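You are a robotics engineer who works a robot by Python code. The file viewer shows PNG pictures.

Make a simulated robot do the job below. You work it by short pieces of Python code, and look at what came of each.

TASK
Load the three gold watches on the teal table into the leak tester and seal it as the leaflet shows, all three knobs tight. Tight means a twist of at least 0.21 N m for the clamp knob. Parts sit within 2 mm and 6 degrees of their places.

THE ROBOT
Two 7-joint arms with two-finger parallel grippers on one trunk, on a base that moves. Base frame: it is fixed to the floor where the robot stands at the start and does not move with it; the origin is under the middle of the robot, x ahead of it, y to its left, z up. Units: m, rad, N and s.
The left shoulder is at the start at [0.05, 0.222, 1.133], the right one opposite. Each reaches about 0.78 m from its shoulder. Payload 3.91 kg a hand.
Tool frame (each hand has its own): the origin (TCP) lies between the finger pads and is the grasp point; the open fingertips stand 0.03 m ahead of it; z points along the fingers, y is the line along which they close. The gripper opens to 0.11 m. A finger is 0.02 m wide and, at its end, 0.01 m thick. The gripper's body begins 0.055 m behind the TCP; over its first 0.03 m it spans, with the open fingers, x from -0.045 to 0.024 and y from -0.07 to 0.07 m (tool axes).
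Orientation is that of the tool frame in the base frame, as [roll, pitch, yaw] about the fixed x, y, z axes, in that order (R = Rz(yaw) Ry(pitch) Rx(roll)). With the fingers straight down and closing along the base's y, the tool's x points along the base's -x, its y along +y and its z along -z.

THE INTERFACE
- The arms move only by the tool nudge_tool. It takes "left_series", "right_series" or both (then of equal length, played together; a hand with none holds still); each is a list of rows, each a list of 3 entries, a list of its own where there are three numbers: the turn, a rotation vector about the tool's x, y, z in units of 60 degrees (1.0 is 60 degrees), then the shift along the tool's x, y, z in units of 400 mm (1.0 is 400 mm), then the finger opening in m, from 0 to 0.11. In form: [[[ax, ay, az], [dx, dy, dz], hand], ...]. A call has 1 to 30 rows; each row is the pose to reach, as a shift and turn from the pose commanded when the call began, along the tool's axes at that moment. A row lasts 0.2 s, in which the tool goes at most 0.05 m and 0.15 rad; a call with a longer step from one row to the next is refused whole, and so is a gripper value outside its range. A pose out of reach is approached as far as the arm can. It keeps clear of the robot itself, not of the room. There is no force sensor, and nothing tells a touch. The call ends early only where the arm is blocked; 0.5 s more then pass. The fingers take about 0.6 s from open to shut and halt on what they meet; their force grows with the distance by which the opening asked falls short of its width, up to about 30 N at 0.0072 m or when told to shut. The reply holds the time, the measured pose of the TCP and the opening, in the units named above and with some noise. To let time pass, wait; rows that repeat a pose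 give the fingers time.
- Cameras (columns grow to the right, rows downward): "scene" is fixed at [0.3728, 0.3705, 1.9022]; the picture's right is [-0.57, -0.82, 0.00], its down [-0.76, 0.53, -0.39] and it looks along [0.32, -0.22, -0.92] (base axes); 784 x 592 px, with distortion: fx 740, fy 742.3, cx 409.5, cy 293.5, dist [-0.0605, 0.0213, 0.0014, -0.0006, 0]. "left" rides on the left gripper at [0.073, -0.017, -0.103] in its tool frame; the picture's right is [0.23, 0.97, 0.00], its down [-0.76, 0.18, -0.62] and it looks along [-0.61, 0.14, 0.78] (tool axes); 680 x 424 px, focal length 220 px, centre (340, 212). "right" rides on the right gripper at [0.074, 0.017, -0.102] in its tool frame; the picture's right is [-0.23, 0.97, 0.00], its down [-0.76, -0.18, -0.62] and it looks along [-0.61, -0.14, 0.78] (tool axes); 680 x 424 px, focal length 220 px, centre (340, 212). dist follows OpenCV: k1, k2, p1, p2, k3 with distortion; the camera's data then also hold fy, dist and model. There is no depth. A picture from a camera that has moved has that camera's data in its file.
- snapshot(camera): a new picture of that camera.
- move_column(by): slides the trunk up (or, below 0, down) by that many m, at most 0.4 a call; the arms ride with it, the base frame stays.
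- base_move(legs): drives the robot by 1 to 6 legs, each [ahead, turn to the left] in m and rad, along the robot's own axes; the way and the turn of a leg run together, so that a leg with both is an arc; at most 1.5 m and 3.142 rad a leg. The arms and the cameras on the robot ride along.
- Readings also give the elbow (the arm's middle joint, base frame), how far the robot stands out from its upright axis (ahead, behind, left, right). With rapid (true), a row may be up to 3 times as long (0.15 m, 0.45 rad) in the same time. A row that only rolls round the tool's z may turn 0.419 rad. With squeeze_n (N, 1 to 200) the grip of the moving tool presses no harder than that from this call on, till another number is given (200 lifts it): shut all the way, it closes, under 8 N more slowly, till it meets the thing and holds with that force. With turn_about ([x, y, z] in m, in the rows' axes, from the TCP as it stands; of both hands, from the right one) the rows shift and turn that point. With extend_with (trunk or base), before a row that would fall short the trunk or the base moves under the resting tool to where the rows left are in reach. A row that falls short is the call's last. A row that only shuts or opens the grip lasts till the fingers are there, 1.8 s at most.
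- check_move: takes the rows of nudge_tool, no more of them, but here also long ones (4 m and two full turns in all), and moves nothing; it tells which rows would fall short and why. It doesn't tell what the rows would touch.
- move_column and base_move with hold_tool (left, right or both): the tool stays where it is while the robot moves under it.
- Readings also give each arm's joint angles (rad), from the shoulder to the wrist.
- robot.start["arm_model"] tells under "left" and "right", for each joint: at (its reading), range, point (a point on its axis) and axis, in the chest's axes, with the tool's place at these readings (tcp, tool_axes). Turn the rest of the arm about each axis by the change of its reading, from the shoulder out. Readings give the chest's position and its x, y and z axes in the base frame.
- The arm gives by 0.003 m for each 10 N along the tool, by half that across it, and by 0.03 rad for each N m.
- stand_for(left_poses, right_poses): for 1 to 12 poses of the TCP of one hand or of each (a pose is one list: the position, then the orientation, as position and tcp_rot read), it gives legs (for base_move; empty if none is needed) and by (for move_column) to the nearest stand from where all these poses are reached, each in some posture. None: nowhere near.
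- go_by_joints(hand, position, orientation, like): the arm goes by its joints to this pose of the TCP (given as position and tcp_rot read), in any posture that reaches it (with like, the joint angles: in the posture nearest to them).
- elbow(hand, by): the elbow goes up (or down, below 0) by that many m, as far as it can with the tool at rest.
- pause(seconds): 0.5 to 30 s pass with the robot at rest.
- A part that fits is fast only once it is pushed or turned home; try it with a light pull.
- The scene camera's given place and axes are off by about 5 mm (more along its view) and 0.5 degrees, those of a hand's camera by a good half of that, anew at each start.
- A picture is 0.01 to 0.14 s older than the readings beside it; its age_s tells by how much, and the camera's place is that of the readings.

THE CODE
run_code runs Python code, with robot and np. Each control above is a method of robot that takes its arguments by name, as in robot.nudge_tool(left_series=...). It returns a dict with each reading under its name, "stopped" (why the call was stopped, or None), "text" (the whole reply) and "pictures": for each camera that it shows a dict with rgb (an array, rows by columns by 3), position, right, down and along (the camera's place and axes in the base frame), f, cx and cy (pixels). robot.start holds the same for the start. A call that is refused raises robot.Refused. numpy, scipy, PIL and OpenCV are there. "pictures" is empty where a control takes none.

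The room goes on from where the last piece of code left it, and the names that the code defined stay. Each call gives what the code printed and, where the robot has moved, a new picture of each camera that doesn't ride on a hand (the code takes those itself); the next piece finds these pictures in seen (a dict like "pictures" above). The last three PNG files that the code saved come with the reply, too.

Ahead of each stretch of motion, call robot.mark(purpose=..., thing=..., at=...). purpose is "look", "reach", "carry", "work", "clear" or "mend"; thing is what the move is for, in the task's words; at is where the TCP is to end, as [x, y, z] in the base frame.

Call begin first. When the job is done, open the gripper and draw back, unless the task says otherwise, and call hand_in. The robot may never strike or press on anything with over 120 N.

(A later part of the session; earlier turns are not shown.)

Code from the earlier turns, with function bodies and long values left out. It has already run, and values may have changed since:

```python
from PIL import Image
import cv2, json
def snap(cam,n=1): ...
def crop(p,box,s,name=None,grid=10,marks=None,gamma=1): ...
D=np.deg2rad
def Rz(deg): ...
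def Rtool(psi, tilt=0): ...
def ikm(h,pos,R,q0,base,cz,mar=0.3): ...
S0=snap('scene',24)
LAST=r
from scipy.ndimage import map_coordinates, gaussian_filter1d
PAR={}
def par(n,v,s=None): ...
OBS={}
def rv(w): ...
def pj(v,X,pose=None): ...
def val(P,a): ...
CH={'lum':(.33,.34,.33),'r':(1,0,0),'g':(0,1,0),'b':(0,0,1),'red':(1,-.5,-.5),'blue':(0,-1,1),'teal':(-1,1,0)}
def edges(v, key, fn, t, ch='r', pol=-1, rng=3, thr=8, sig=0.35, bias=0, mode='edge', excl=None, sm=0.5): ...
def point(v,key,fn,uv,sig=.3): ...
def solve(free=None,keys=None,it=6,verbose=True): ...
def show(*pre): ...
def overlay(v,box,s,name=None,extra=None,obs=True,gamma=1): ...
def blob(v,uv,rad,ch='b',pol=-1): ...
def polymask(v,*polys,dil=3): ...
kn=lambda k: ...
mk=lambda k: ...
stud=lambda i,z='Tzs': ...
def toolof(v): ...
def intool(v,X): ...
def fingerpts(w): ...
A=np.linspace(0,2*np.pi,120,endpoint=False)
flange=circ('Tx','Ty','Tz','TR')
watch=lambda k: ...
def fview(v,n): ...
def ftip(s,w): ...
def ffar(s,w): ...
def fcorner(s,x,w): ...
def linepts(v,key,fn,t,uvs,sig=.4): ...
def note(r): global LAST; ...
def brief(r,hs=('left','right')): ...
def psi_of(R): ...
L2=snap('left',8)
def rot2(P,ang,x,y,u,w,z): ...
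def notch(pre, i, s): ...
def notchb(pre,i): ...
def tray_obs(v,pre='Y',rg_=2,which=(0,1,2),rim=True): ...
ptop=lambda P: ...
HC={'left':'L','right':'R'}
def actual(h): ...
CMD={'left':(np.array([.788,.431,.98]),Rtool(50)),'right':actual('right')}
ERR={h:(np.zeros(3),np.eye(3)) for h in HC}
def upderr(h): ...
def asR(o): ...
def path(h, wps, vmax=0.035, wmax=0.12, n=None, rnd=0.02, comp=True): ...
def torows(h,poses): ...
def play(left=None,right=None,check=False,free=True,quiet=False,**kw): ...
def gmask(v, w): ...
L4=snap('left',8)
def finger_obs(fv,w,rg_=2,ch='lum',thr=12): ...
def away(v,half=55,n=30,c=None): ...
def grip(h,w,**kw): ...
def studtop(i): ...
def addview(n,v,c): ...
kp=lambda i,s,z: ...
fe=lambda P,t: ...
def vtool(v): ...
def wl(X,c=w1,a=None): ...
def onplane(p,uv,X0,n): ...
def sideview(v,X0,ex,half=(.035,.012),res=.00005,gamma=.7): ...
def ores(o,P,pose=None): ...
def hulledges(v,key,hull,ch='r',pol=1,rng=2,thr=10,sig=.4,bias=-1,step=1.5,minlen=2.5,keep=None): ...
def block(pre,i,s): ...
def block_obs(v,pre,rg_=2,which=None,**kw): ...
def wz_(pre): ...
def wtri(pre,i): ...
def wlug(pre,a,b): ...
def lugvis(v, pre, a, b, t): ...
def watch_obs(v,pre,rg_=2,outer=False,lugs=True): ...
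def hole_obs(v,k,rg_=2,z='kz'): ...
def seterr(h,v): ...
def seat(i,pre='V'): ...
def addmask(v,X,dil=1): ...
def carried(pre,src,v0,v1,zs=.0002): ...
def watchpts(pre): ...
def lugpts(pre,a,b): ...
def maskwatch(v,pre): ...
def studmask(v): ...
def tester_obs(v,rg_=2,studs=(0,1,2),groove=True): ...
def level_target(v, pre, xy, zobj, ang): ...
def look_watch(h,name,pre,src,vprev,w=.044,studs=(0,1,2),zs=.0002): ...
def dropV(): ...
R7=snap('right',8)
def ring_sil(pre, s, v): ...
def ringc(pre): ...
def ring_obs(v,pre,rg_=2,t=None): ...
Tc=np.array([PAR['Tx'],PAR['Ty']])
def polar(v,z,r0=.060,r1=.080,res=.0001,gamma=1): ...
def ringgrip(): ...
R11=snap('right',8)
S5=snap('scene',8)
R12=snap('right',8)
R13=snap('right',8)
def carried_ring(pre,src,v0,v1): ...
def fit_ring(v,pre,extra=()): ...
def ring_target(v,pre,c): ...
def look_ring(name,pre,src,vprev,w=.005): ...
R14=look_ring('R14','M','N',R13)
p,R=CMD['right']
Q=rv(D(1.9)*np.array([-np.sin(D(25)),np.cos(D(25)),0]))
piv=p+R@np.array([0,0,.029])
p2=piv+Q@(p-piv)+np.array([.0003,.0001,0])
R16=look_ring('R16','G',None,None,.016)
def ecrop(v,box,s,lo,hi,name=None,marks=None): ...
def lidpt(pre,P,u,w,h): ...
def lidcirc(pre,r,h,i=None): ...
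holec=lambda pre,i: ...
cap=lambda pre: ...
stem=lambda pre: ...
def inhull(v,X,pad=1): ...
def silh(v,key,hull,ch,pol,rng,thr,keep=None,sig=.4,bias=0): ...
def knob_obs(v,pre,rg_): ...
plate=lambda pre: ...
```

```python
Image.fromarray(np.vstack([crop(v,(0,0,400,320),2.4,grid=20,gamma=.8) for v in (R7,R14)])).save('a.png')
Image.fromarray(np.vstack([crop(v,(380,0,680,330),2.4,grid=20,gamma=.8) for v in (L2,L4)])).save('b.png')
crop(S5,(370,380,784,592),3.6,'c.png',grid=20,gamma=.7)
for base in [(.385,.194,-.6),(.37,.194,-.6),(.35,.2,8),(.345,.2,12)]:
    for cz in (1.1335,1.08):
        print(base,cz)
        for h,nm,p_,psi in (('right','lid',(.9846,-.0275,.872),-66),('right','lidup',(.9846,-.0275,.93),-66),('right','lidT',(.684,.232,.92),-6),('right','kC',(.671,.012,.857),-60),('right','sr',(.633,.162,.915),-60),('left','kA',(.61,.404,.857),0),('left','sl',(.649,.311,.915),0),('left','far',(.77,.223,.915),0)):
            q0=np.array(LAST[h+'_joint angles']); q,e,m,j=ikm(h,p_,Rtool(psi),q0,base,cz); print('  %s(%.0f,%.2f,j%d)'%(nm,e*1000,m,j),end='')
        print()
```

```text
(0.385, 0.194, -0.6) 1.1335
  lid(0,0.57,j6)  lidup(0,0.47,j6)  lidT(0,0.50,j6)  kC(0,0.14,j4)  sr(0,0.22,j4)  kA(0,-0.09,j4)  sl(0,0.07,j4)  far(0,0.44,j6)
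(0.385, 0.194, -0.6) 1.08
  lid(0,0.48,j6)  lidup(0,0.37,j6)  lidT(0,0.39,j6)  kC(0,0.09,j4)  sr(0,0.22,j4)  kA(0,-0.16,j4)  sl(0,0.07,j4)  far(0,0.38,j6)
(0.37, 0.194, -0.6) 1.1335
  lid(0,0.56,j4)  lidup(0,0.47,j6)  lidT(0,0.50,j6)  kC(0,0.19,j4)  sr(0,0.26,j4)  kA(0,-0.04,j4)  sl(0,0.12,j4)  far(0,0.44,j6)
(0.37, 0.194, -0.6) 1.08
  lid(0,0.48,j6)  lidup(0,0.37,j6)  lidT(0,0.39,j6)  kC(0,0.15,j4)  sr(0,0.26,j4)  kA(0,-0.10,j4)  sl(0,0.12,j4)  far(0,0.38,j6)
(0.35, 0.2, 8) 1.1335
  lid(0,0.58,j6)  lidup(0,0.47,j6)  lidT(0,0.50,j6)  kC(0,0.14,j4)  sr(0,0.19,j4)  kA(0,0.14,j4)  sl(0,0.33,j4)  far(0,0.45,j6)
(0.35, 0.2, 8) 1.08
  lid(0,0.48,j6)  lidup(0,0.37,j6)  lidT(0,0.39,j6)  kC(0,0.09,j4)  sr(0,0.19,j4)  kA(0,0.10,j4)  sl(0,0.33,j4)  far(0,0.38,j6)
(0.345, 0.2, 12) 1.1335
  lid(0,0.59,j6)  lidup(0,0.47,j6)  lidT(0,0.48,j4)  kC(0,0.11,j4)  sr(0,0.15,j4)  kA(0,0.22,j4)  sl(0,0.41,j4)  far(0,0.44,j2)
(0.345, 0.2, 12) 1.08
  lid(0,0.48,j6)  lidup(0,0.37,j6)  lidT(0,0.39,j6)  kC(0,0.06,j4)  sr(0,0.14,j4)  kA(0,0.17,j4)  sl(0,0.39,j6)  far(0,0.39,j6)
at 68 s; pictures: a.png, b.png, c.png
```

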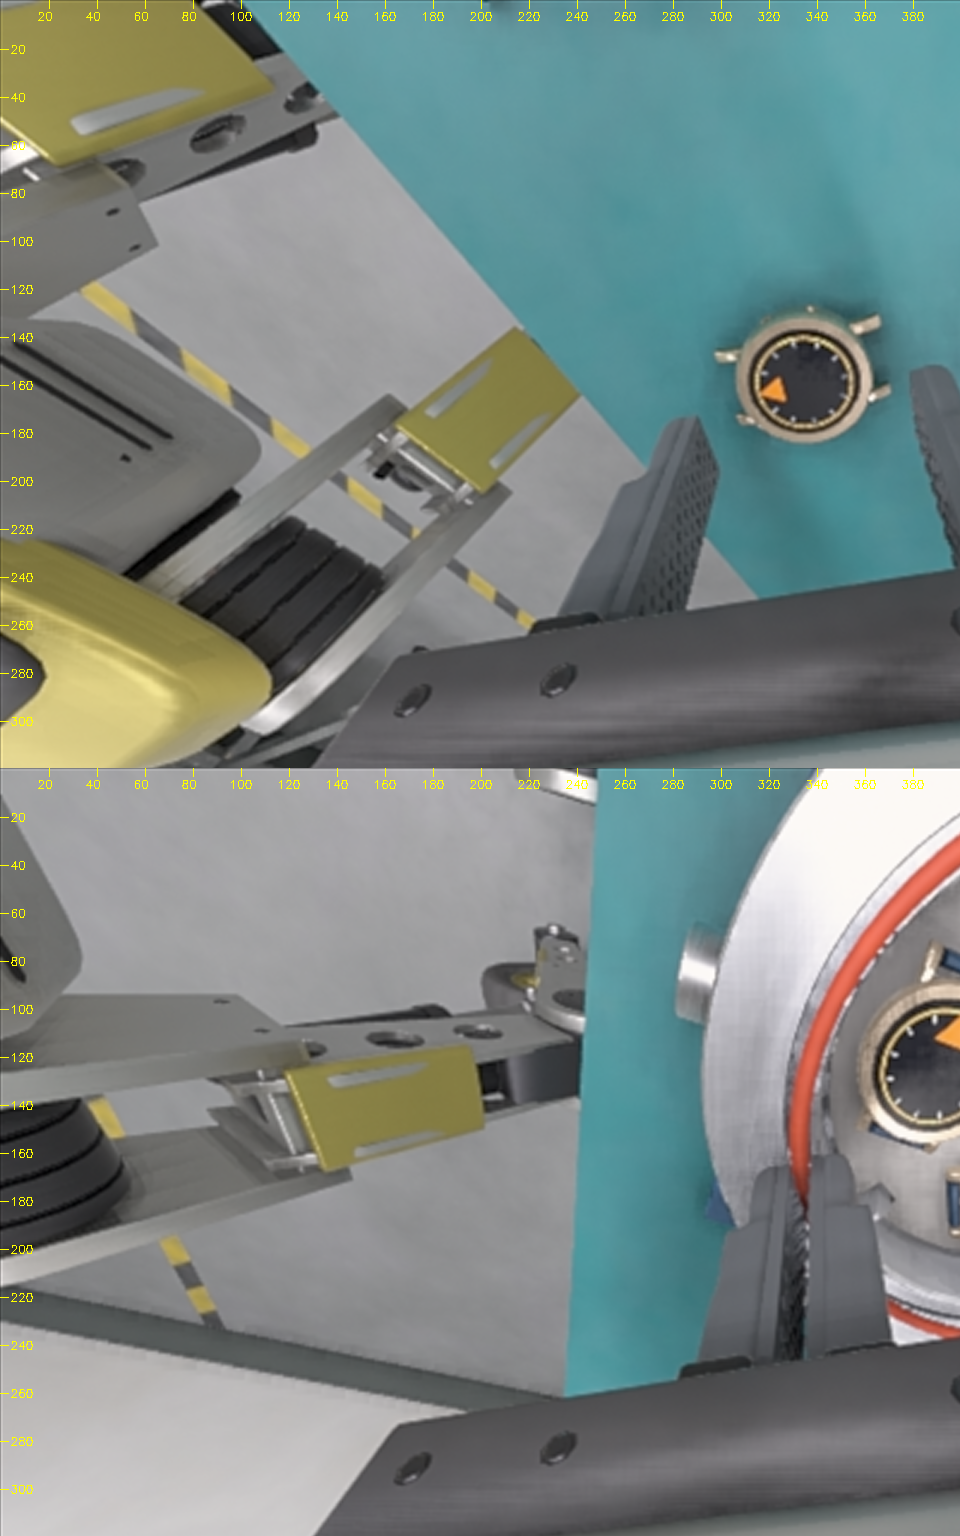

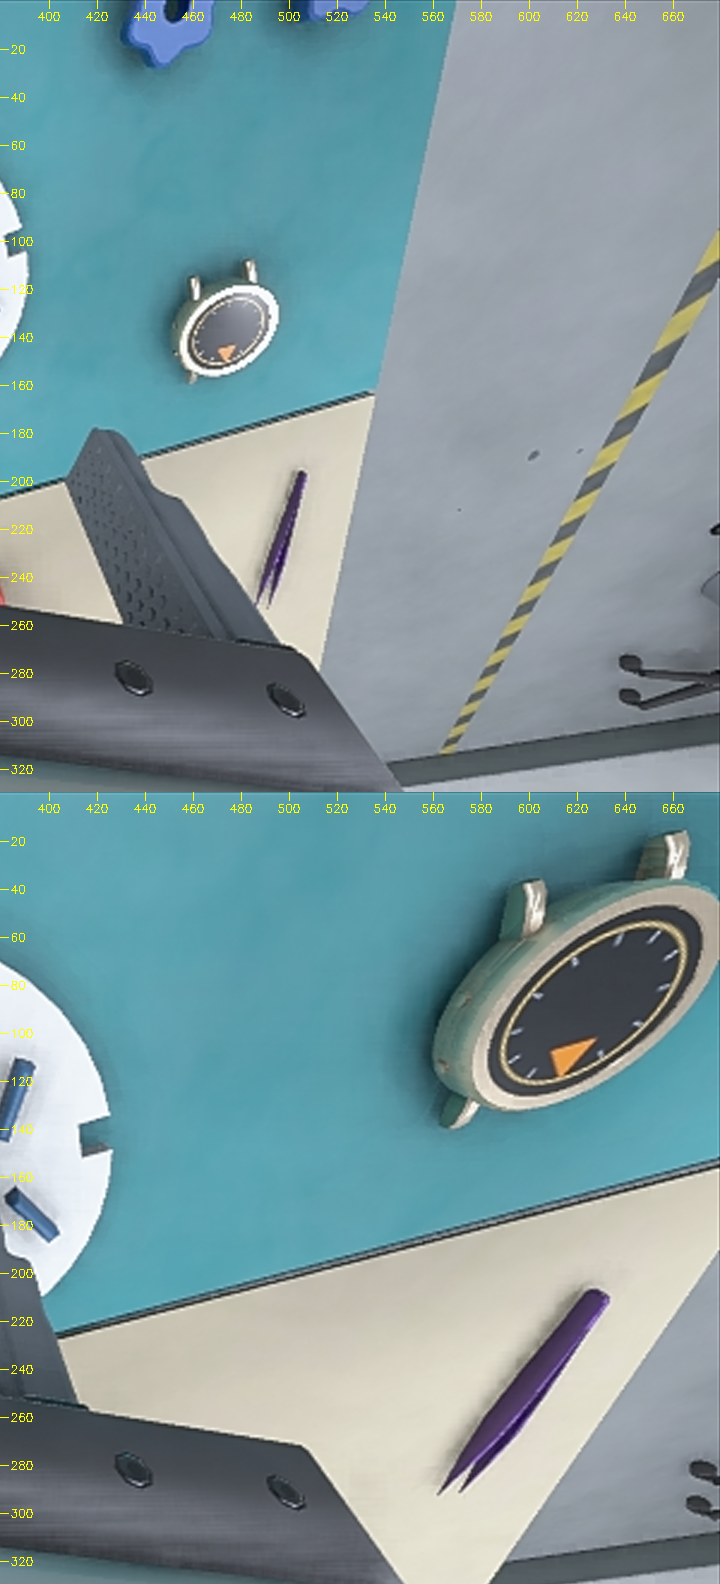

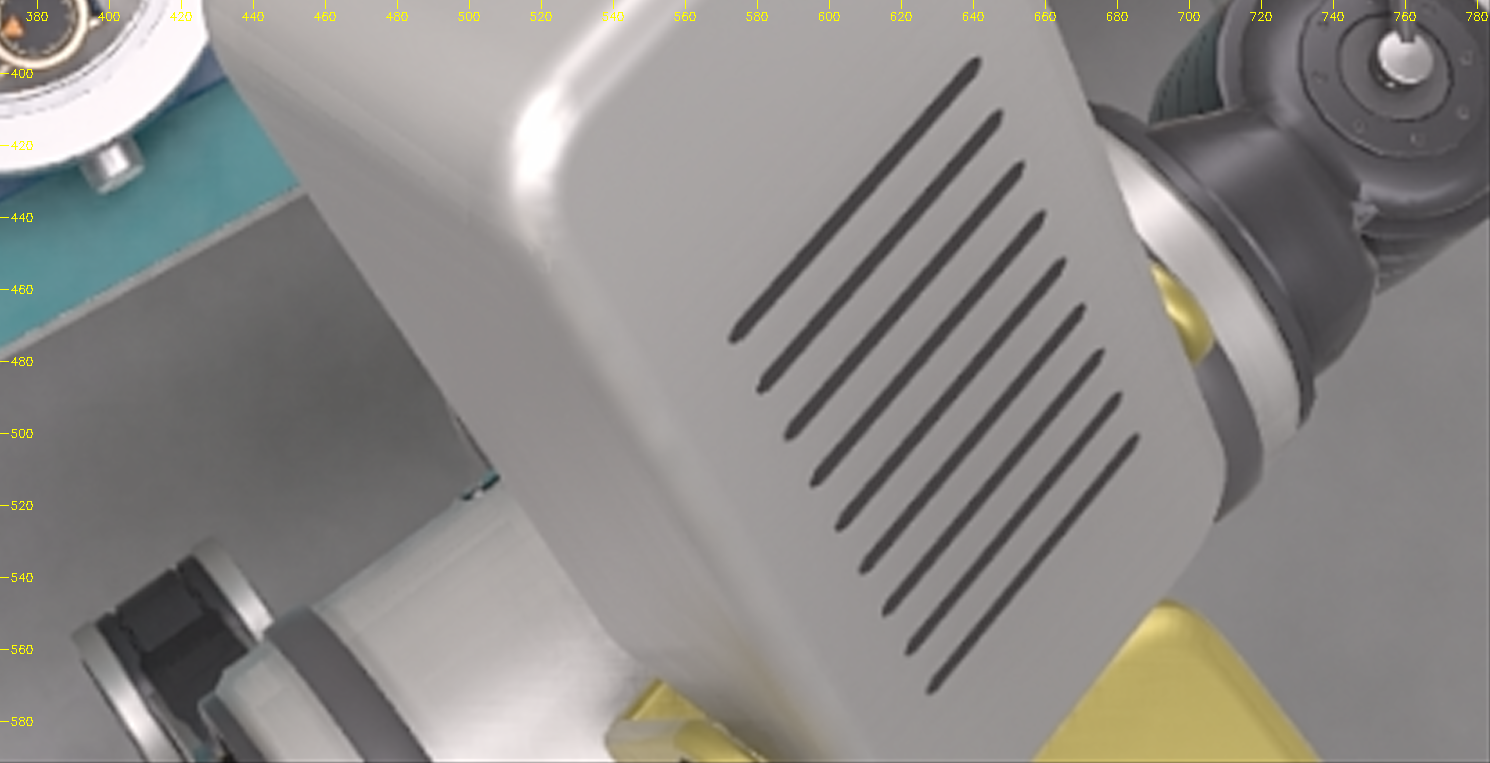

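```python
p,R=CMD['right']
r=play(None,path('right',[((p[0],p[1],.935),-66,.02,.025),((.66,.13,.96),-70,.04)]),free=False)
robot.mark(purpose='reach',thing='clear lid',at=[.9846,-.0275,.872])
before={h:actual(h) for h in HC}; b0=LAST['chest position'],LAST['chest axes']
r=note(robot.base_move(legs=[[0.066,0.19]])); print(r['text'])
```

```text
t=69.7 right n=6 [660.88 128.13 960.58] psi -69.62 tilt [0.19 0.35] err [ 1.01 -1.59 -1.55] [ 0.29 -0.06  0.34] w 0.0397 [ 1.61  0.49 -1.56  1.92 -1.53  1.58 -0.5 ] read [-1.   2.  -0.9]
t: 71.0
left_position: [0.6351, 0.5396, 0.9713]
left_tcp_rot: [-3.141, -0.002, -3.056]
left_gripper_width: 0.0518
left_joint angles: [1.576, 1.26, -1.48, 2.189, 1.63, -1.649, 0.836]
left_elbow: [0.4096, 0.72, 1.1354]
right_position: [0.7309, 0.2098, 0.96]
right_tcp_rot: [3.138, -0.004, 2.118]
right_gripper_width: 0.0397
right_joint angles: [1.607, 0.489, -1.562, 1.922, -1.532, 1.578, -0.506]
right_elbow: [0.7237, -0.0793, 1.1452]
trunk travel left (down, up): [-0.377, 0.106]
robot x, y, heading: [0.3439, 0.1971, 0.182]
stands out: [0.443, 0.293, 0.563, 0.399]
chest position: [0.3437, 0.2008, 1.1345]
chest axes: [[0.9839, 0.1787, -0.0003], [-0.1787, 0.9839, 0.0], [0.0003, 0.0001, 1.0]]
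at 71 s; pictures: scene
```

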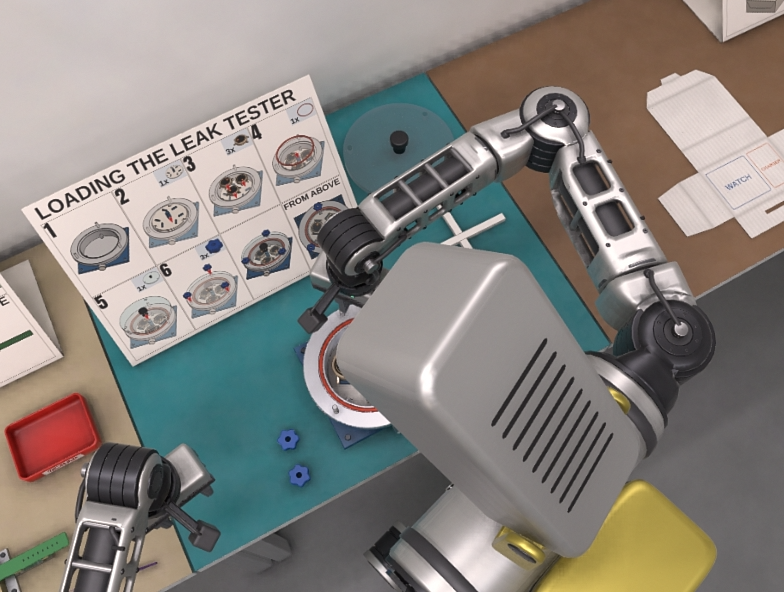

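```python
def rebase(b0,b1):
    A0=np.array(b0[1]).T; A1=np.array(b1[1]).T; dy=np.rad2deg(np.arctan2(A1[1,0],A1[0,0])-np.arctan2(A0[1,0],A0[0,0])); Q=Rz(dy)
    for h in HC:
        p,R=CMD[h]; d=np.array(b1[0])+Q@(p-np.array(b0[0])); d[2]=p[2]; CMD[h]=(d,Q@R)
        a=actual(h); print(h,(a[0]-d).round(4),round(psi_of(a[1])-psi_of(Q@R),2))
rebase(b0,(LAST['chest position'],LAST['chest axes']))
for k in [k for k in OBS if k[1][0]=='G']: OBS.pop(k)
R17=look_ring('R17','G',None,None,.04); seterr('right',R17)
OBS.pop(('R17','Gs-1')); solve(free=lambda n:n[0]=='G',keys=lambda k:k[1][0]=='G',verbose=2); show('Gx','Gy','Gz'); print(PAR['Gsx']*71,PAR['Gsy']*71)
overlay(R17,(140,0,480,230),4.5,'a.png',obs=False)
ps=-66.2
pr=path('right',[((.83,.0,.955),ps,.05),((.975,-.0275,.945),ps,.055),((PAR['Dx'],PAR['Dy'],.915),ps,.055,.02)])
play(None,pr,check=True)
```

```text
left [0.001  0.     0.0004] 0.17
right [ 0.0026 -0.0014 -0.0017] 0.23
R17/st0:0.28
R17/Gs-1:0.29 R17/Gs1:0.29
ring [np.float64(684.13), np.float64(231.89), np.float64(864.44)] slope mm over R [np.float64(-0.94), np.float64(-0.14)]
vis [732.07 208.46 960.61] psi -58.79 tilt [-0.01  0.33] err [ 2.32 -1.03 -1.52] [0.26 0.14 0.21]
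R17/Gs1:0.07
Gx=684.08(0.31) Gy=231.50(0.28) Gz=864.08(0.31)
-0.8573973184474125 0.6131810890732087
every row is in reach
at 71 s; pictures: scene, a.png
```

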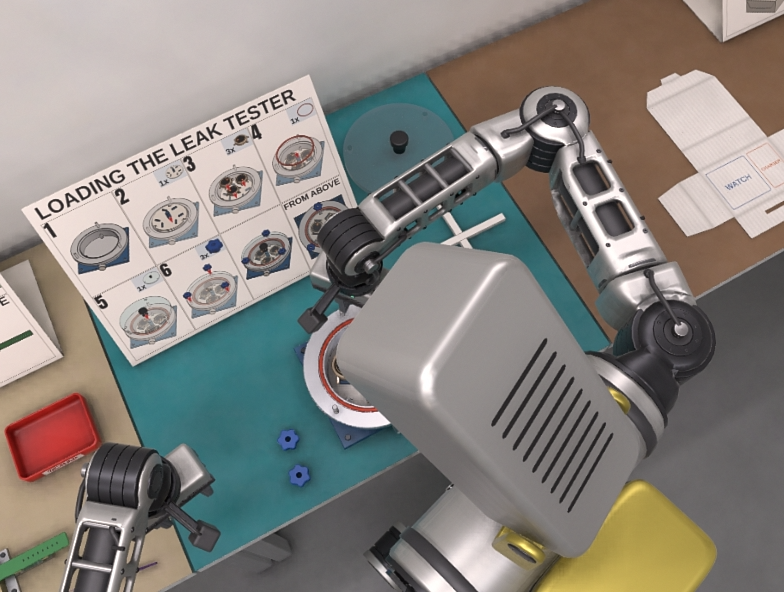

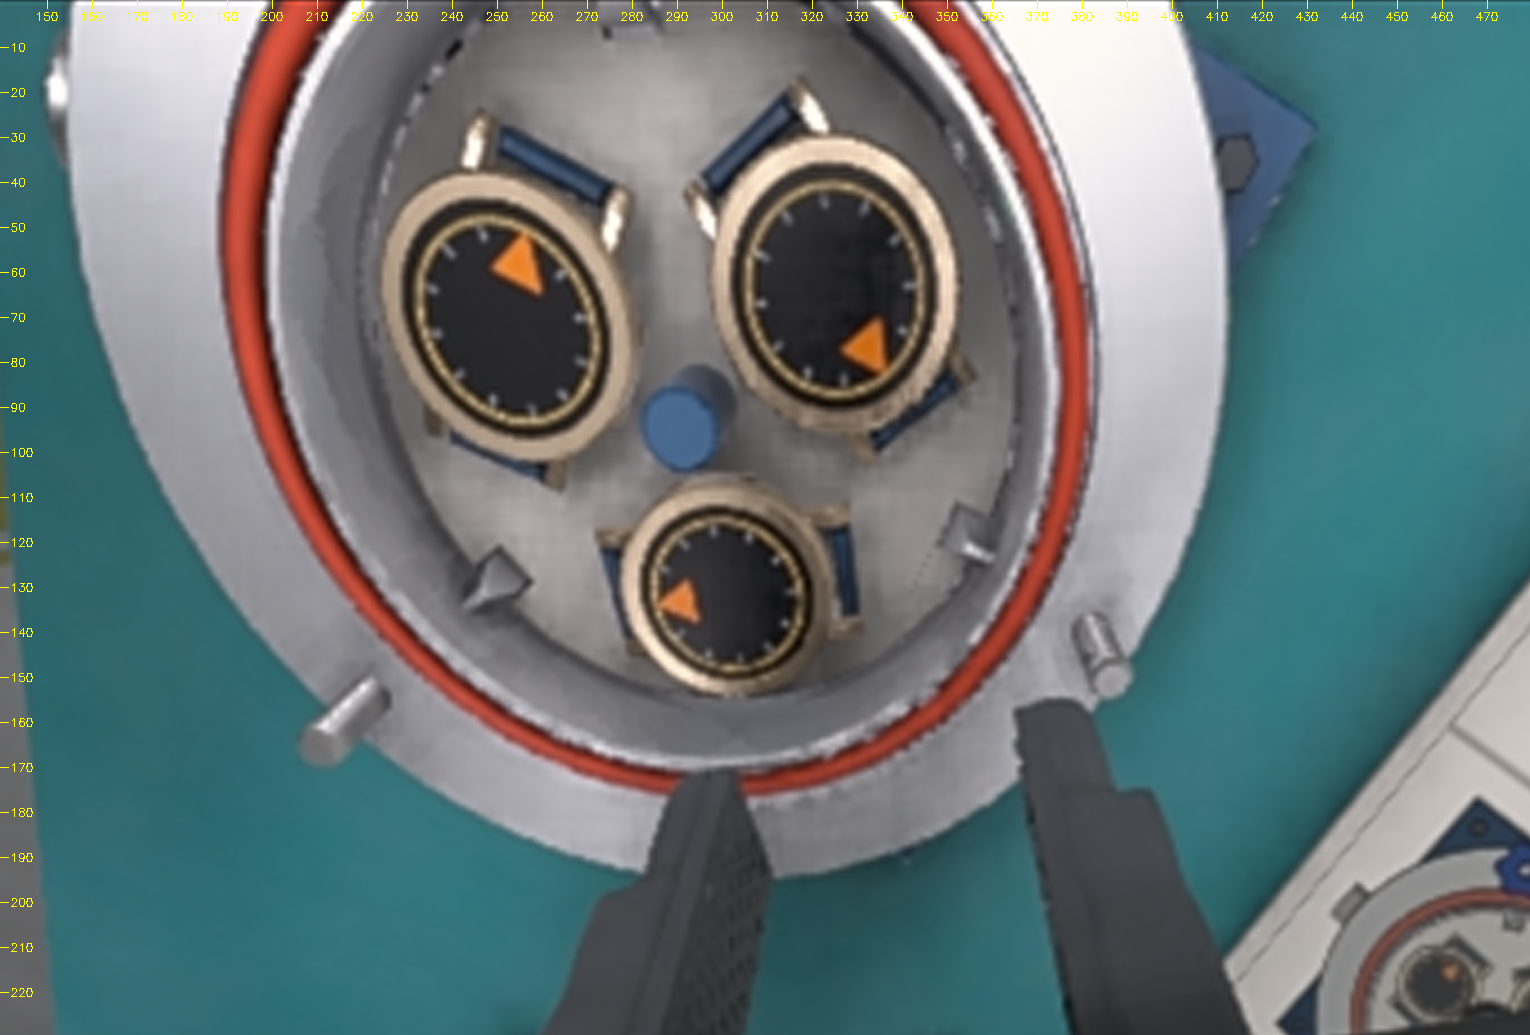

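```python
robot.mark(purpose='reach',thing='clear lid',at=[.9846,-.0275,.872])
r=play(None,pr,free=False)
def lid_obs(v,pre,rg_,holes=(0,1,2),pl=True):
    o=[knob_obs(v,pre,rg_)]
    if pl: o.append(silh(v,pre+'pl',plate(pre),'glass',-1,rg_,1.5))
    for i in holes: o.append(edges(v,pre+'he%d'%i,lidcirc(pre,'Dhr',0,i),A[::6],'r',1,min(rg_,2),1.2))
    return o
R18=snap('right',16); addview('R18',R18,'R'); gmask(R18,.055)
for rg_ in (4,2,1.5):
    o=lid_obs(R18,'D',rg_,(0,2)); solve(free=lambda n:n.startswith('R18'),keys=lambda k:k[0]=='R18',verbose=rg_<2,it=3)
print(o); seterr('right',R18)
ecrop(R18,(150,20,530,260),4,30,170,'a.png',marks=pj(R18,np.vstack([lidcirc('D','Dhr',0,i)(PAR,A[::10]) for i in range(3)])))
```

```text
t=74.2 right n=14 [986.33 -26.13 913.82] psi -65.93 tilt [-0.29 -0.07] err [ 4.09  0.34 -2.69] [0.18 0.43 0.48] w 0.0554 [ 1.5   0.61 -1.55  0.81 -1.6   1.52 -1.61] read [-0.3  1.1 -0.6]
R18/Dhe0:0.34 R18/Dhe2:0.26
[(53, 11), 264, 18, 11]
vis [986.42 -25.62 914.05] psi -65.97 tilt [-0.38 -0.03] err [ 4.18  0.86 -2.46] [0.23 0.51 0.44]
at 74 s; pictures: scene, a.png
```

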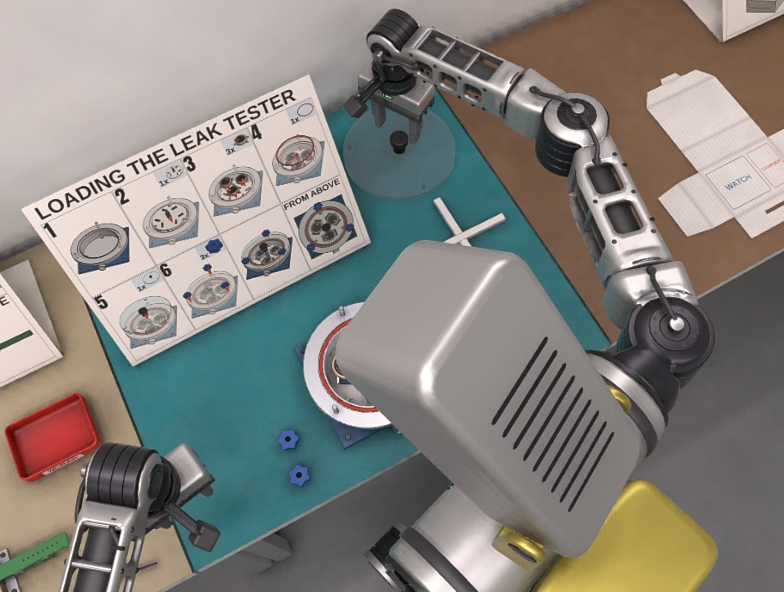

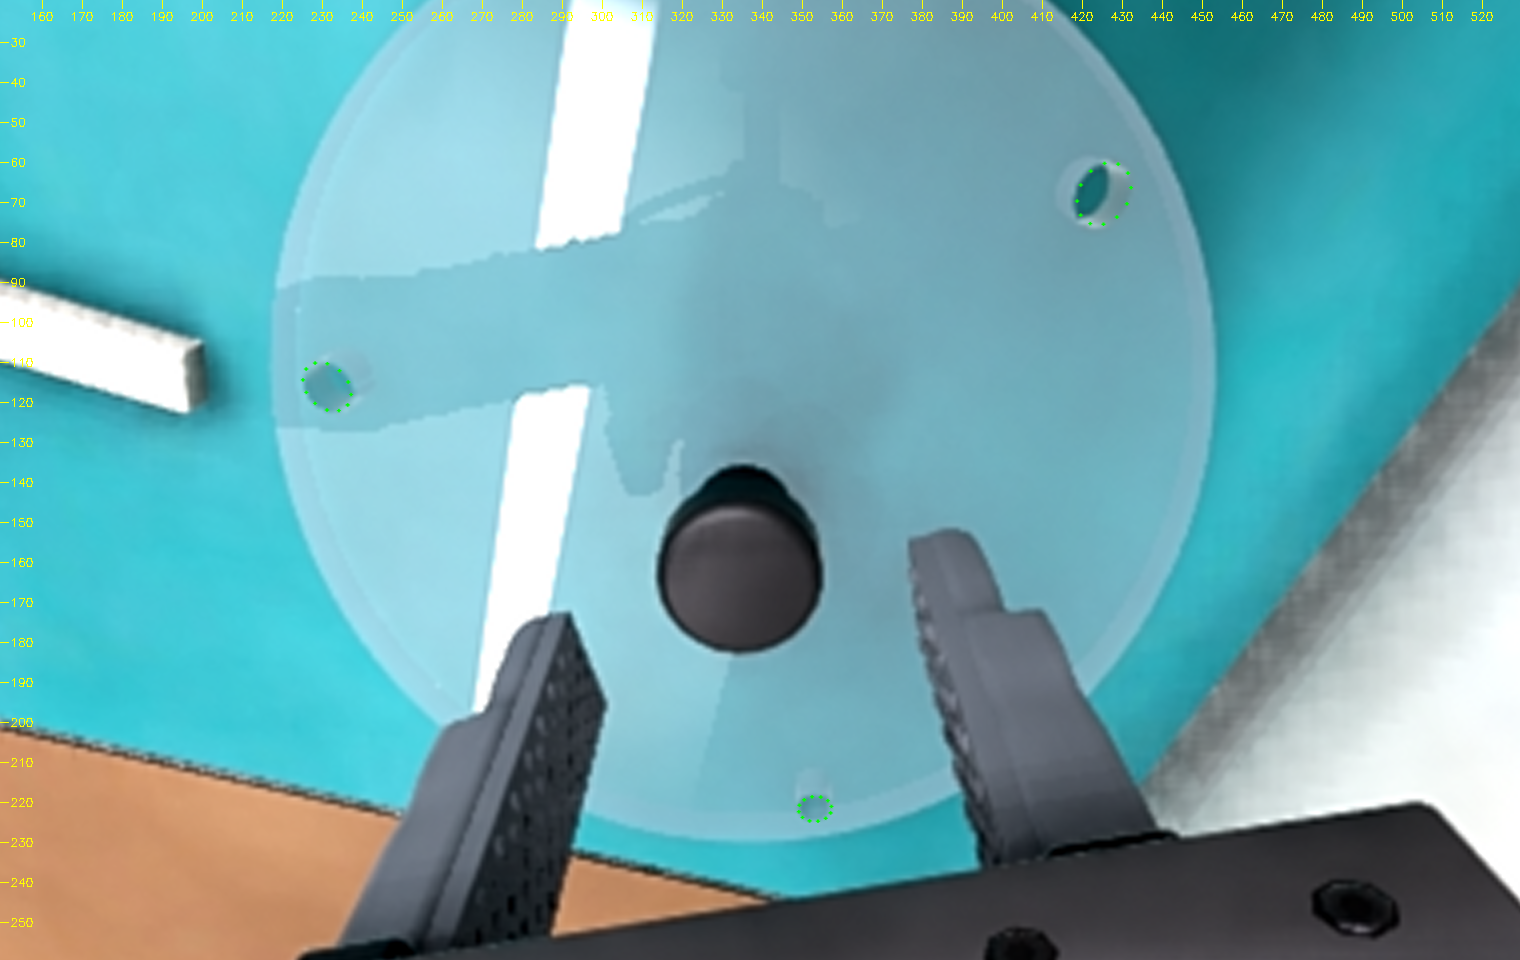

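```python
for i,uv in enumerate([(231.6,116.0),(353.1,221.4),(425.2,67.8)]): point(R18,'Dh%d'%i,holec('D',i),uv,.35)
OBS.pop(('R18','Dhe2'))
solve(free=lambda n:n[0]=='D' or n[:3] in('R18','R13','R12','R11'),keys=lambda k:k[1][0]=='D' or k[0] in('R13','R12','R11'),verbose=1); show('D')
seterr('right',R18); ps=np.rad2deg(PAR['Dang'])-240
r=play(None,path('right',[((PAR['Dx'],PAR['Dy'],.872),ps,.046,.015)]),free=False)
R19=snap('right',16); addview('R19',R19,'R'); gmask(R19,.046)
for rg_ in (4,2,1.5):
    o=lid_obs(R19,'D',rg_,(0,)); solve(free=lambda n:n.startswith('R19'),keys=lambda k:k[0]=='R19',verbose=rg_<2,it=3)
print(o); seterr('right',R19)
ecrop(R19,(150,0,530,260),4,30,170,'a.png',marks=pj(R19,np.vstack([lidcirc('D','Dhr',0,i)(PAR,A[::10]) for i in range(3)])))
```

```text
S0/Dh2:0.35 R13/Dh1:0.57 S0/Dtop:0.35 R13/Dtop:0.29 R11/Dhe0:0.25 R18/Dhe0:0.28 R18/Dh2:0.30
Dx=984.88(0.16) Dy=-27.69(0.09) Dz=830.99(0.16) Dang=173.74°(0.04) DR=97.27(0.07) Dth=12.10(0.10) Dhr=4.61(0.04) Dcr=15.80(0.05) Dc0=21.82(0.17) Dc1=33.14(0.11) Dsr=10.93(0.04)
vis [986.7  -25.73 914.28] psi -65.96 tilt [-0.36 -0.02] err [ 4.45  0.74 -2.23] [0.23 0.49 0.45]
t=75.7 right n=5 [985.75 -27.52 871.77] psi -66.59 tilt [ 0.2  -0.09] err [ 5.32  0.91 -2.47] [0.14 0.29 0.12] w 0.0464 [ 1.42  0.6  -1.56  0.8  -1.61  1.43 -1.6 ] read [-3.   0.1 -1.9]
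R19/Dhe0:0.30
[(63, 19), 247, 20]
vis [984.99 -27.47 871.98] psi -66.63 tilt [0.19 0.01] err [ 4.56  0.96 -2.25] [0.24 0.3  0.08]
at 76 s; pictures: scene, a.png
```

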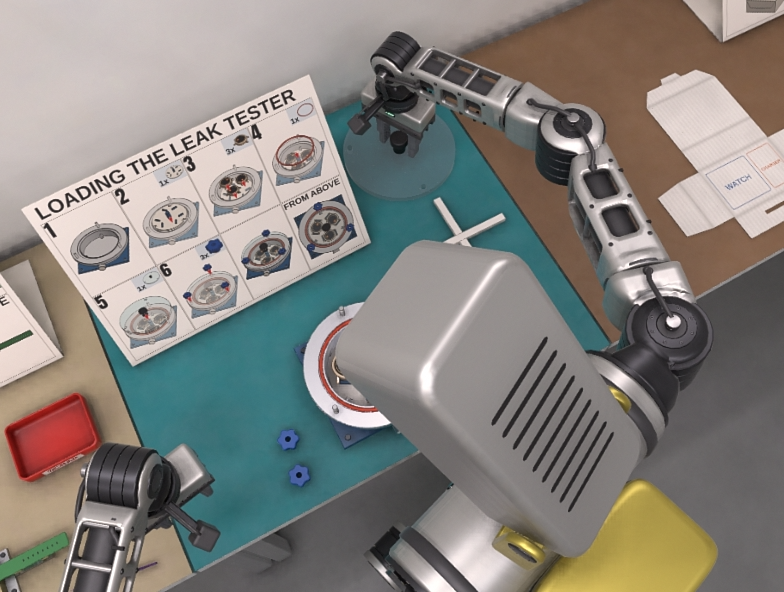

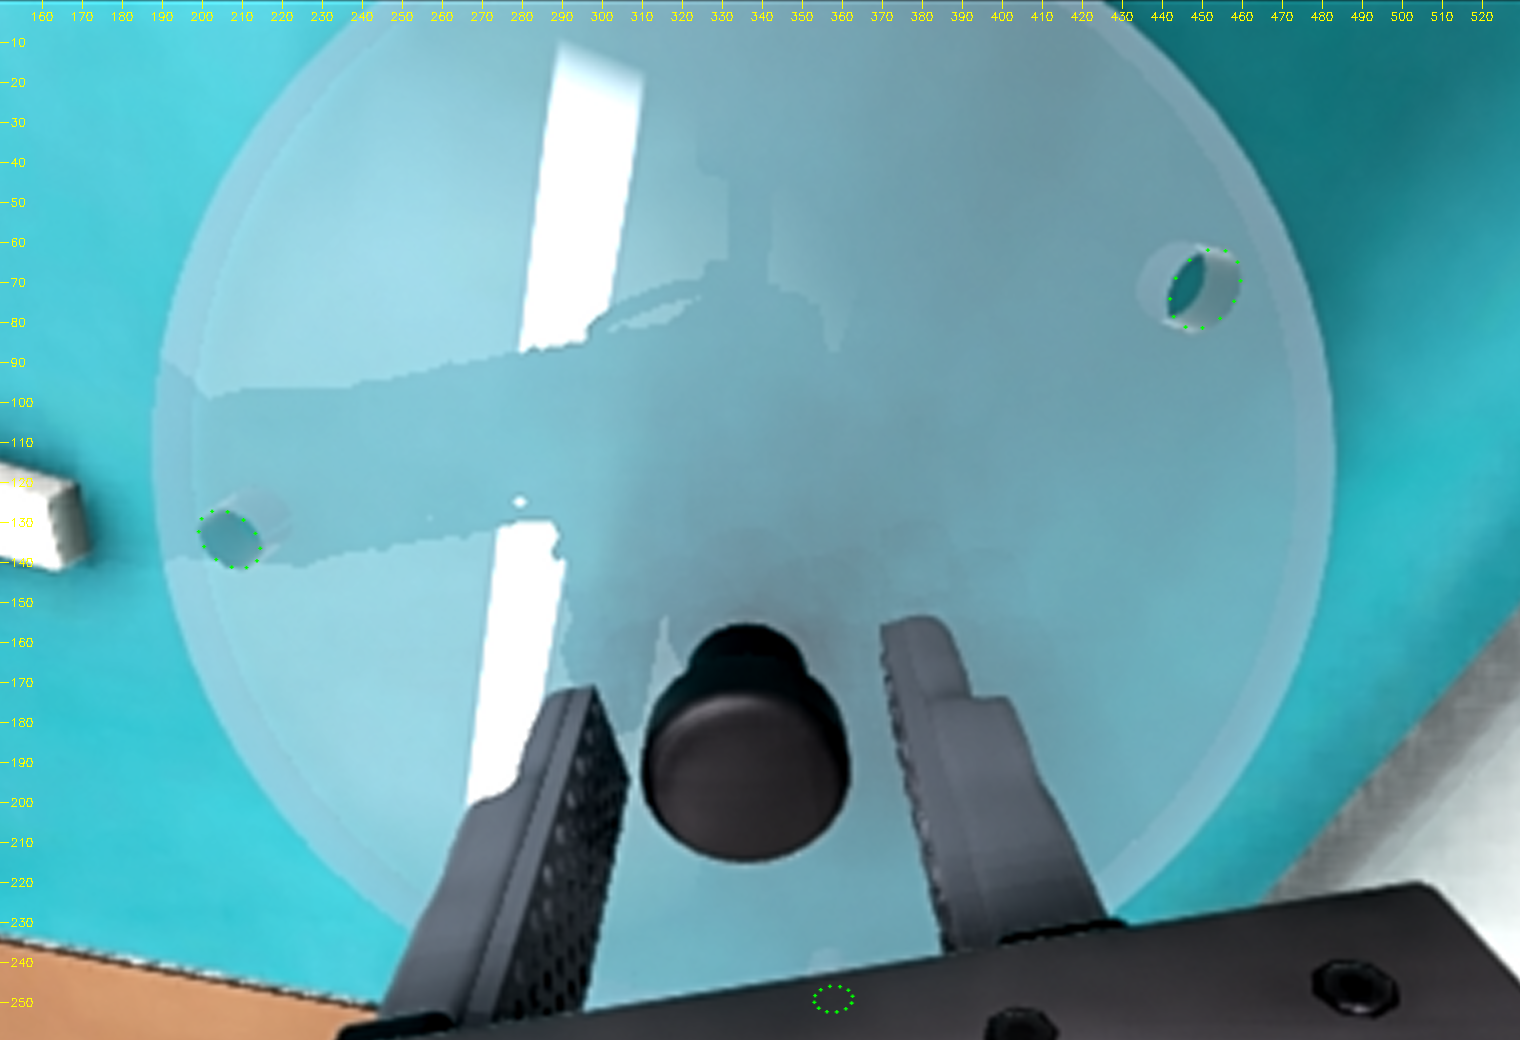

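```python
r=grip('right',0)
assert .027<r['right_gripper_width']<.034
p19,R19_=vtool(R19); psT=psi_of(R19_)+np.rad2deg(PAR['Tang']-PAR['Dang'])+240; print(psT)
e,E=ERR['right']
seg1=path('right',[((p19[0]-.006,p19[1],.915),psi_of(R19_),0,.018),((.80,-.015,.968),psi_of(R19_)+22,0),((Tc[0]+.002,Tc[1]-.003,.97),psT,0),((Tc[0]+.002,Tc[1]+.001,.953),psT,0,.012)],vmax=.03)
print(len(seg1))
robot.mark(purpose='carry',thing='clear lid',at=[Tc[0],Tc[1],.9195])
r=play(None,[(p,R,0) for p,R,w in seg1],free=False)
R20=snap('right',16); addview('R20',R20,'R'); gmask(R20,.031)
crop(R20,(150,0,530,260),4,'a.png')
```

```text
t=76.6 right n=1 [985.7  -27.56 871.68] psi -66.59 tilt [ 0.16 -0.11] err [ 5.27  0.87 -2.55] [0.12 0.33 0.12] w 0.031 [ 1.42  0.6  -1.56  0.8  -1.61  1.43 -1.6 ] read [-2.9  0.2 -1.9]
-6.597535580817464
21
t=81.4 right n=21 [684.39 231.18 953.89] psi -6.45 tilt [ 0.27 -0.12] err [ 2.74 -1.3  -1.37] [0.12 0.04 0.23] w 0.031 [ 1.58  0.39 -1.57  2.02 -1.57  1.58 -1.23] read [-1.7  1.7 -1.4]
at 81 s; pictures: scene, a.png
```

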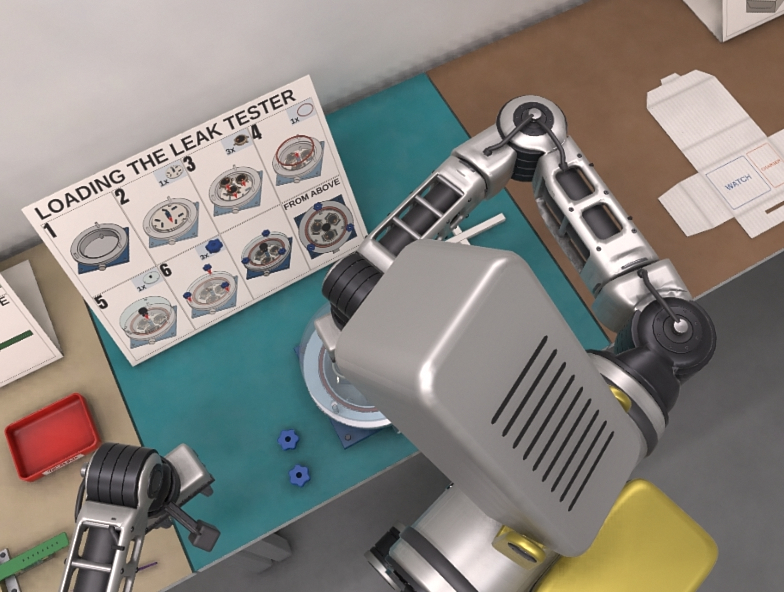

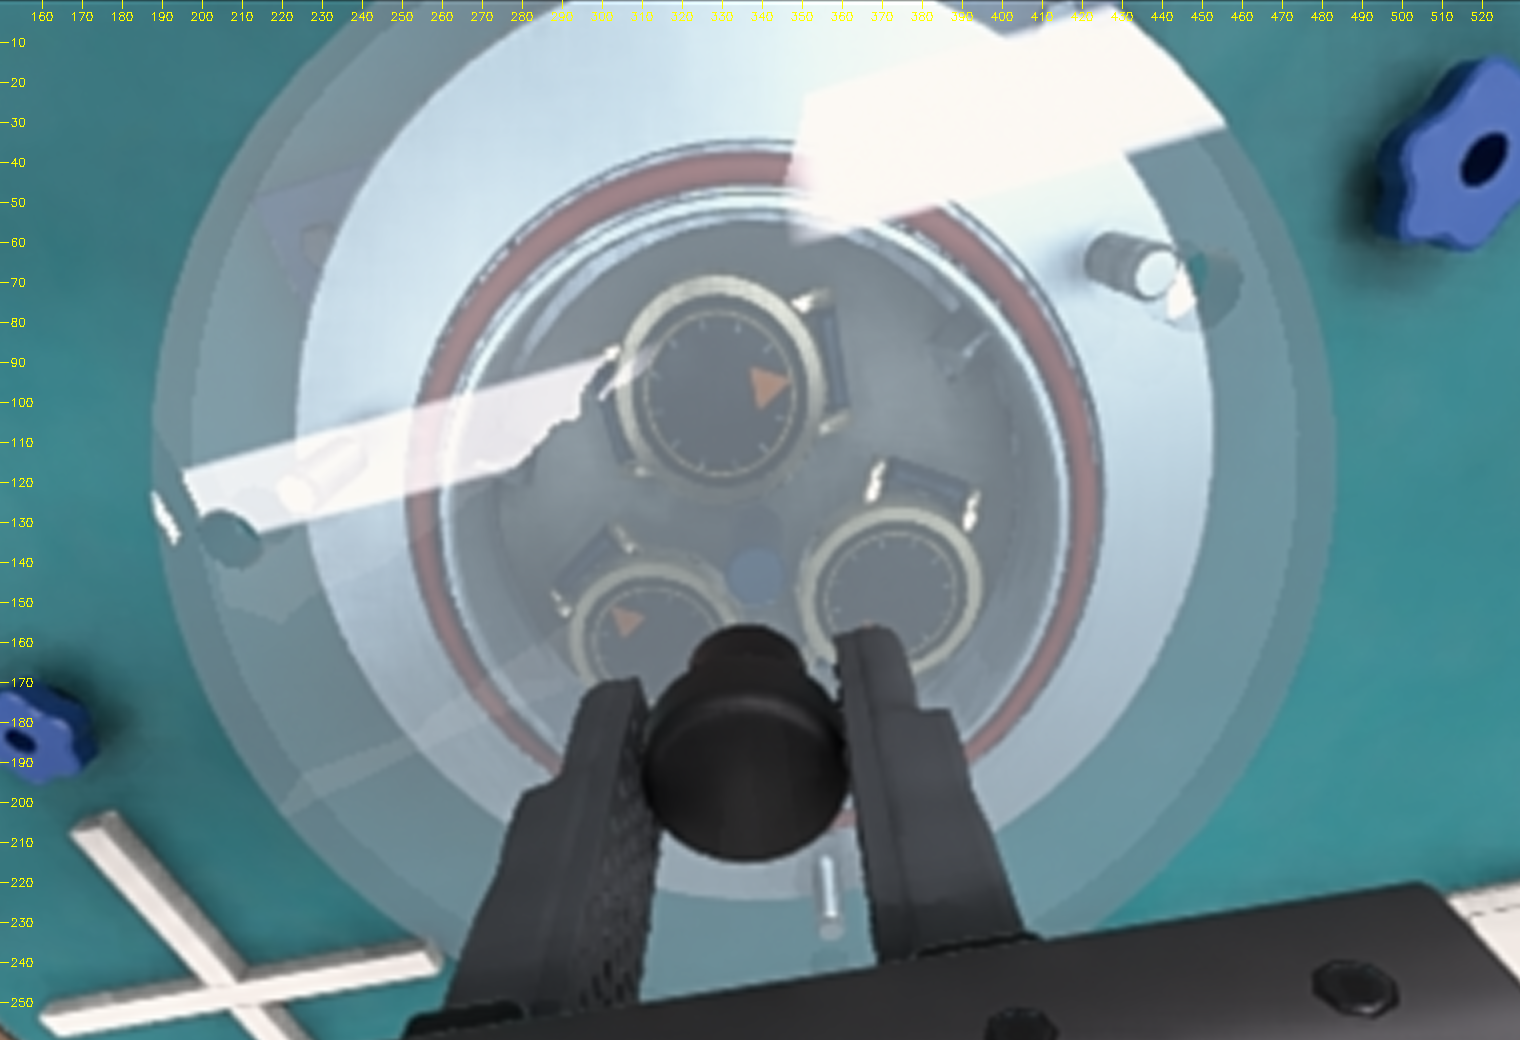

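```python
def look_lid(v,pre,src,vprev,studs=(0,1,2),thr=6):
    name=v['name']; m0=v['mask'].copy()
    for rg_ in (3,1.5):
        v['mask']=m0.copy(); addmask(v,np.vstack([lidcirc(src,'Dcr',h)(PAR,A) for h in(0,.033)])*0+intool(v,np.array([(.017*np.cos(a),.017*np.sin(a),z) for a in A for z in(.006,.042)])))
        for i in studs: edges(v,'st%d'%i,studtop(i),A[::8],'r',-1,min(rg_,2),3,bias=1,sig=.4)
        studmask(v); edges(v,'fl',flange,A,'r',-1,rg_,thr,bias=1)
        for k in 'AB': hole_obs(v,k,rg_)
        solve(free=lambda n:n.startswith(name+'_'),keys=lambda k:k[0]==name and k[1][0]!=pre,verbose=rg_<2,it=3)
    v['mask']=m0
    p0,R0_=vtool(vprev); p1,R1_=vtool(v); X=R1_@(R0_.T@(np.array([PAR[src+c] for c in 'xyz'])-p0))+p1
    n=R1_@R0_.T@np.array([-PAR.get(src+'sx',0),-PAR.get(src+'sy',0),1])
    par(pre+'x',X[0],.0005);par(pre+'y',X[1],.0005);par(pre+'z',X[2],.0003);par(pre+'sx',-n[0]/n[2],.003);par(pre+'sy',-n[1]/n[2],.003);par(pre+'ang',PAR[src+'ang']+D(psi_of(R1_)-psi_of(R0_)),D(.15))
    print('carried',(X*1000).round(2),np.rad2deg(PAR[pre+'ang']).round(2))
    for rg_ in (2,1.2):
        knob_obs(v,pre,rg_); silh(v,pre+'pl',plate(pre),'glass',-1,rg_,1.5)
        solve(free=lambda n:n in [pre+c for c in('x','y','z','sx','sy','ang')],keys=lambda k:k[0]==name and k[1][0]==pre,verbose=rg_<2,it=3)
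    print('lid',[round(float(PAR[pre+c])*1000,2) for c in 'xyz'],np.rad2deg(PAR[pre+'ang']).round(2),'slope deg',[round(float(np.rad2deg(PAR[pre+c])),2) for c in('sx','sy')])
    print('tester',[round(float(PAR['T'+c])*1000,2) for c in 'xyz'],np.rad2deg(PAR['Tang']).round(2))
look_lid(R20,'I','D',R19); seterr('right',R20)
def lidzoom(v,pre,name):
    ims=[]
    for i,si in ((0,2),(2,1)):
        c=pj(v,lidcirc(pre,0,-.012,i)(PAR,np.zeros(1)))[0].round().astype(int)
        ex=np.vstack([lidcirc(pre,'Dhr',h,i)(PAR,A[::5]) for h in(0,-.012)])
        o=overlay(v,(c[0]-25,c[1]-22,c[0]+25,c[1]+22),15,None,ex,obs=False,gamma=2)
        for m in pj(v,np.vstack([studtop(si)(PAR,A[::6])])): cv2.circle(o,(int((m[0]-c[0]+25.5)*15),int((m[1]-c[1]+22.5)*15)),2,(255,0,0),-1)
        ims.append(o)
    Image.fromarray(np.hstack(ims)).save(name)
lidzoom(R20,'I','a.png')
```

```text
R20/st0:0.26 R20/st1:0.27
carried [683.54 231.37 913.  ] 233.85

lid [683.47, 231.42, 913.24] 233.86 slope deg [0.24, -0.41]
tester [684.09, 232.28, 864.09] -6.23
vis [683.28 231.85 953.99] psi -6.52 tilt [ 0.26 -0.21] err [ 1.62 -0.64 -1.27] [0.03 0.04 0.16]
at 81 s; pictures: a.png
```

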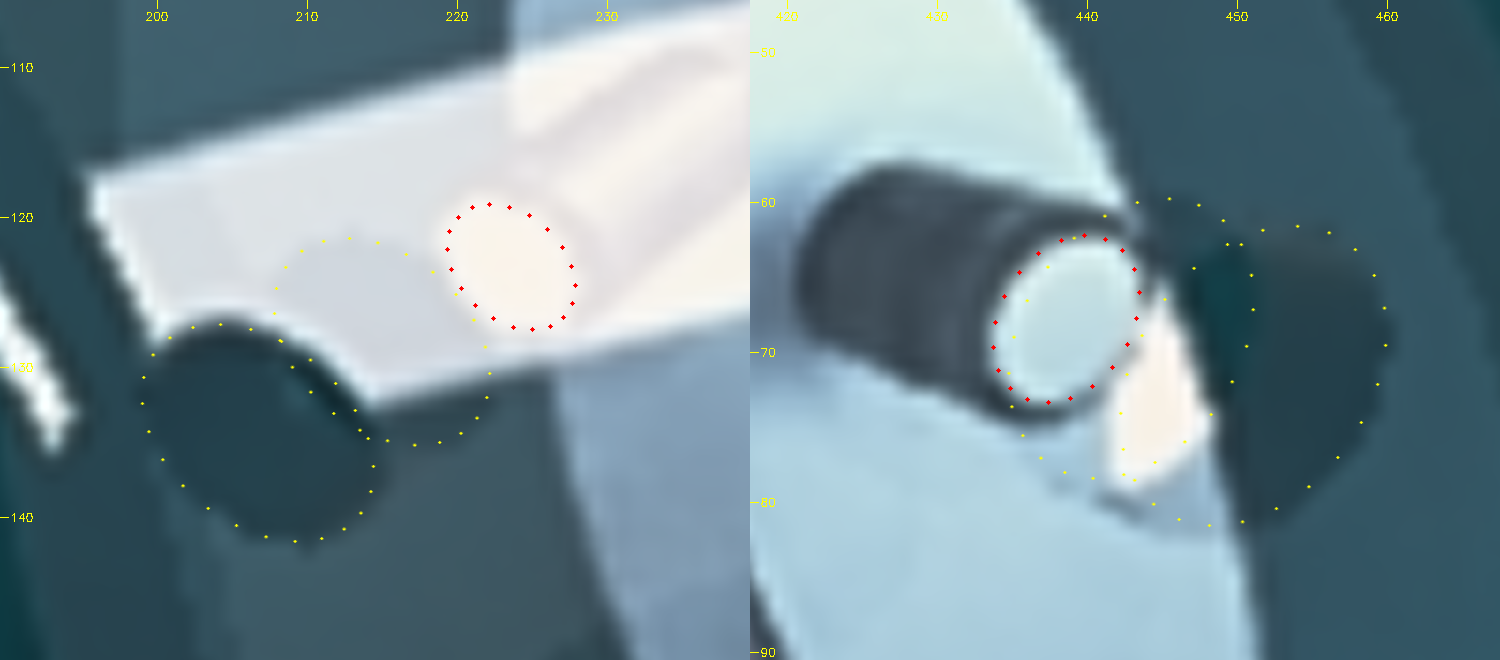

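```python
def lid_target(v,pre,z,dxy=(0,0)):
    p,R=vtool(v); n=np.array([-PAR[pre+'sx'],-PAR[pre+'sy'],1]); n/=np.linalg.norm(n)
    Q=Rz(((np.rad2deg(PAR['Tang']-PAR[pre+'ang'])+60)%120)-60)@rv(np.cross(n,[0,0,1])); Xt=R.T@(np.array([PAR[pre+k] for k in 'xyz'])-p); Rn=Q@R
    return np.array([PAR['Tx']+dxy[0],PAR['Ty']+dxy[1],z])-Rn@Xt,Rn
tg,Rn=lid_target(R20,'I',.9042)
r=play(None,path('right',[(tg,Rn,0,.004)]),free=False)
R21=snap('right',16); addview('R21',R21,'R'); gmask(R21,.031)
look_lid(R21,'J','I',R20); seterr('right',R21); lidzoom(R21,'J','a.png')
```

```text
t=82.5 right n=4 [685.89 232.72 944.32] psi -6.53 tilt [-0.22  0.24] err [ 3.45 -0.33 -1.9 ] [0.07 0.29 0.23] w 0.031 [ 1.56  0.4  -1.58  2.01 -1.58  1.56 -1.24] read [-2.3 -0.4  0.2]
R21/st0:0.32 R21/st1:0.30
carried [684.32 232.13 904.37] 233.84

lid [684.31, 232.14, 904.39] 233.84 slope deg [-0.22, -0.11]
tester [684.09, 232.28, 864.09] -6.23
vis [684.47 232.33 945.12] psi -6.54 tilt [-0.22  0.1 ] err [ 2.03 -0.72 -1.1 ] [-0.07  0.29  0.22]
at 83 s; pictures: scene, a.png
```

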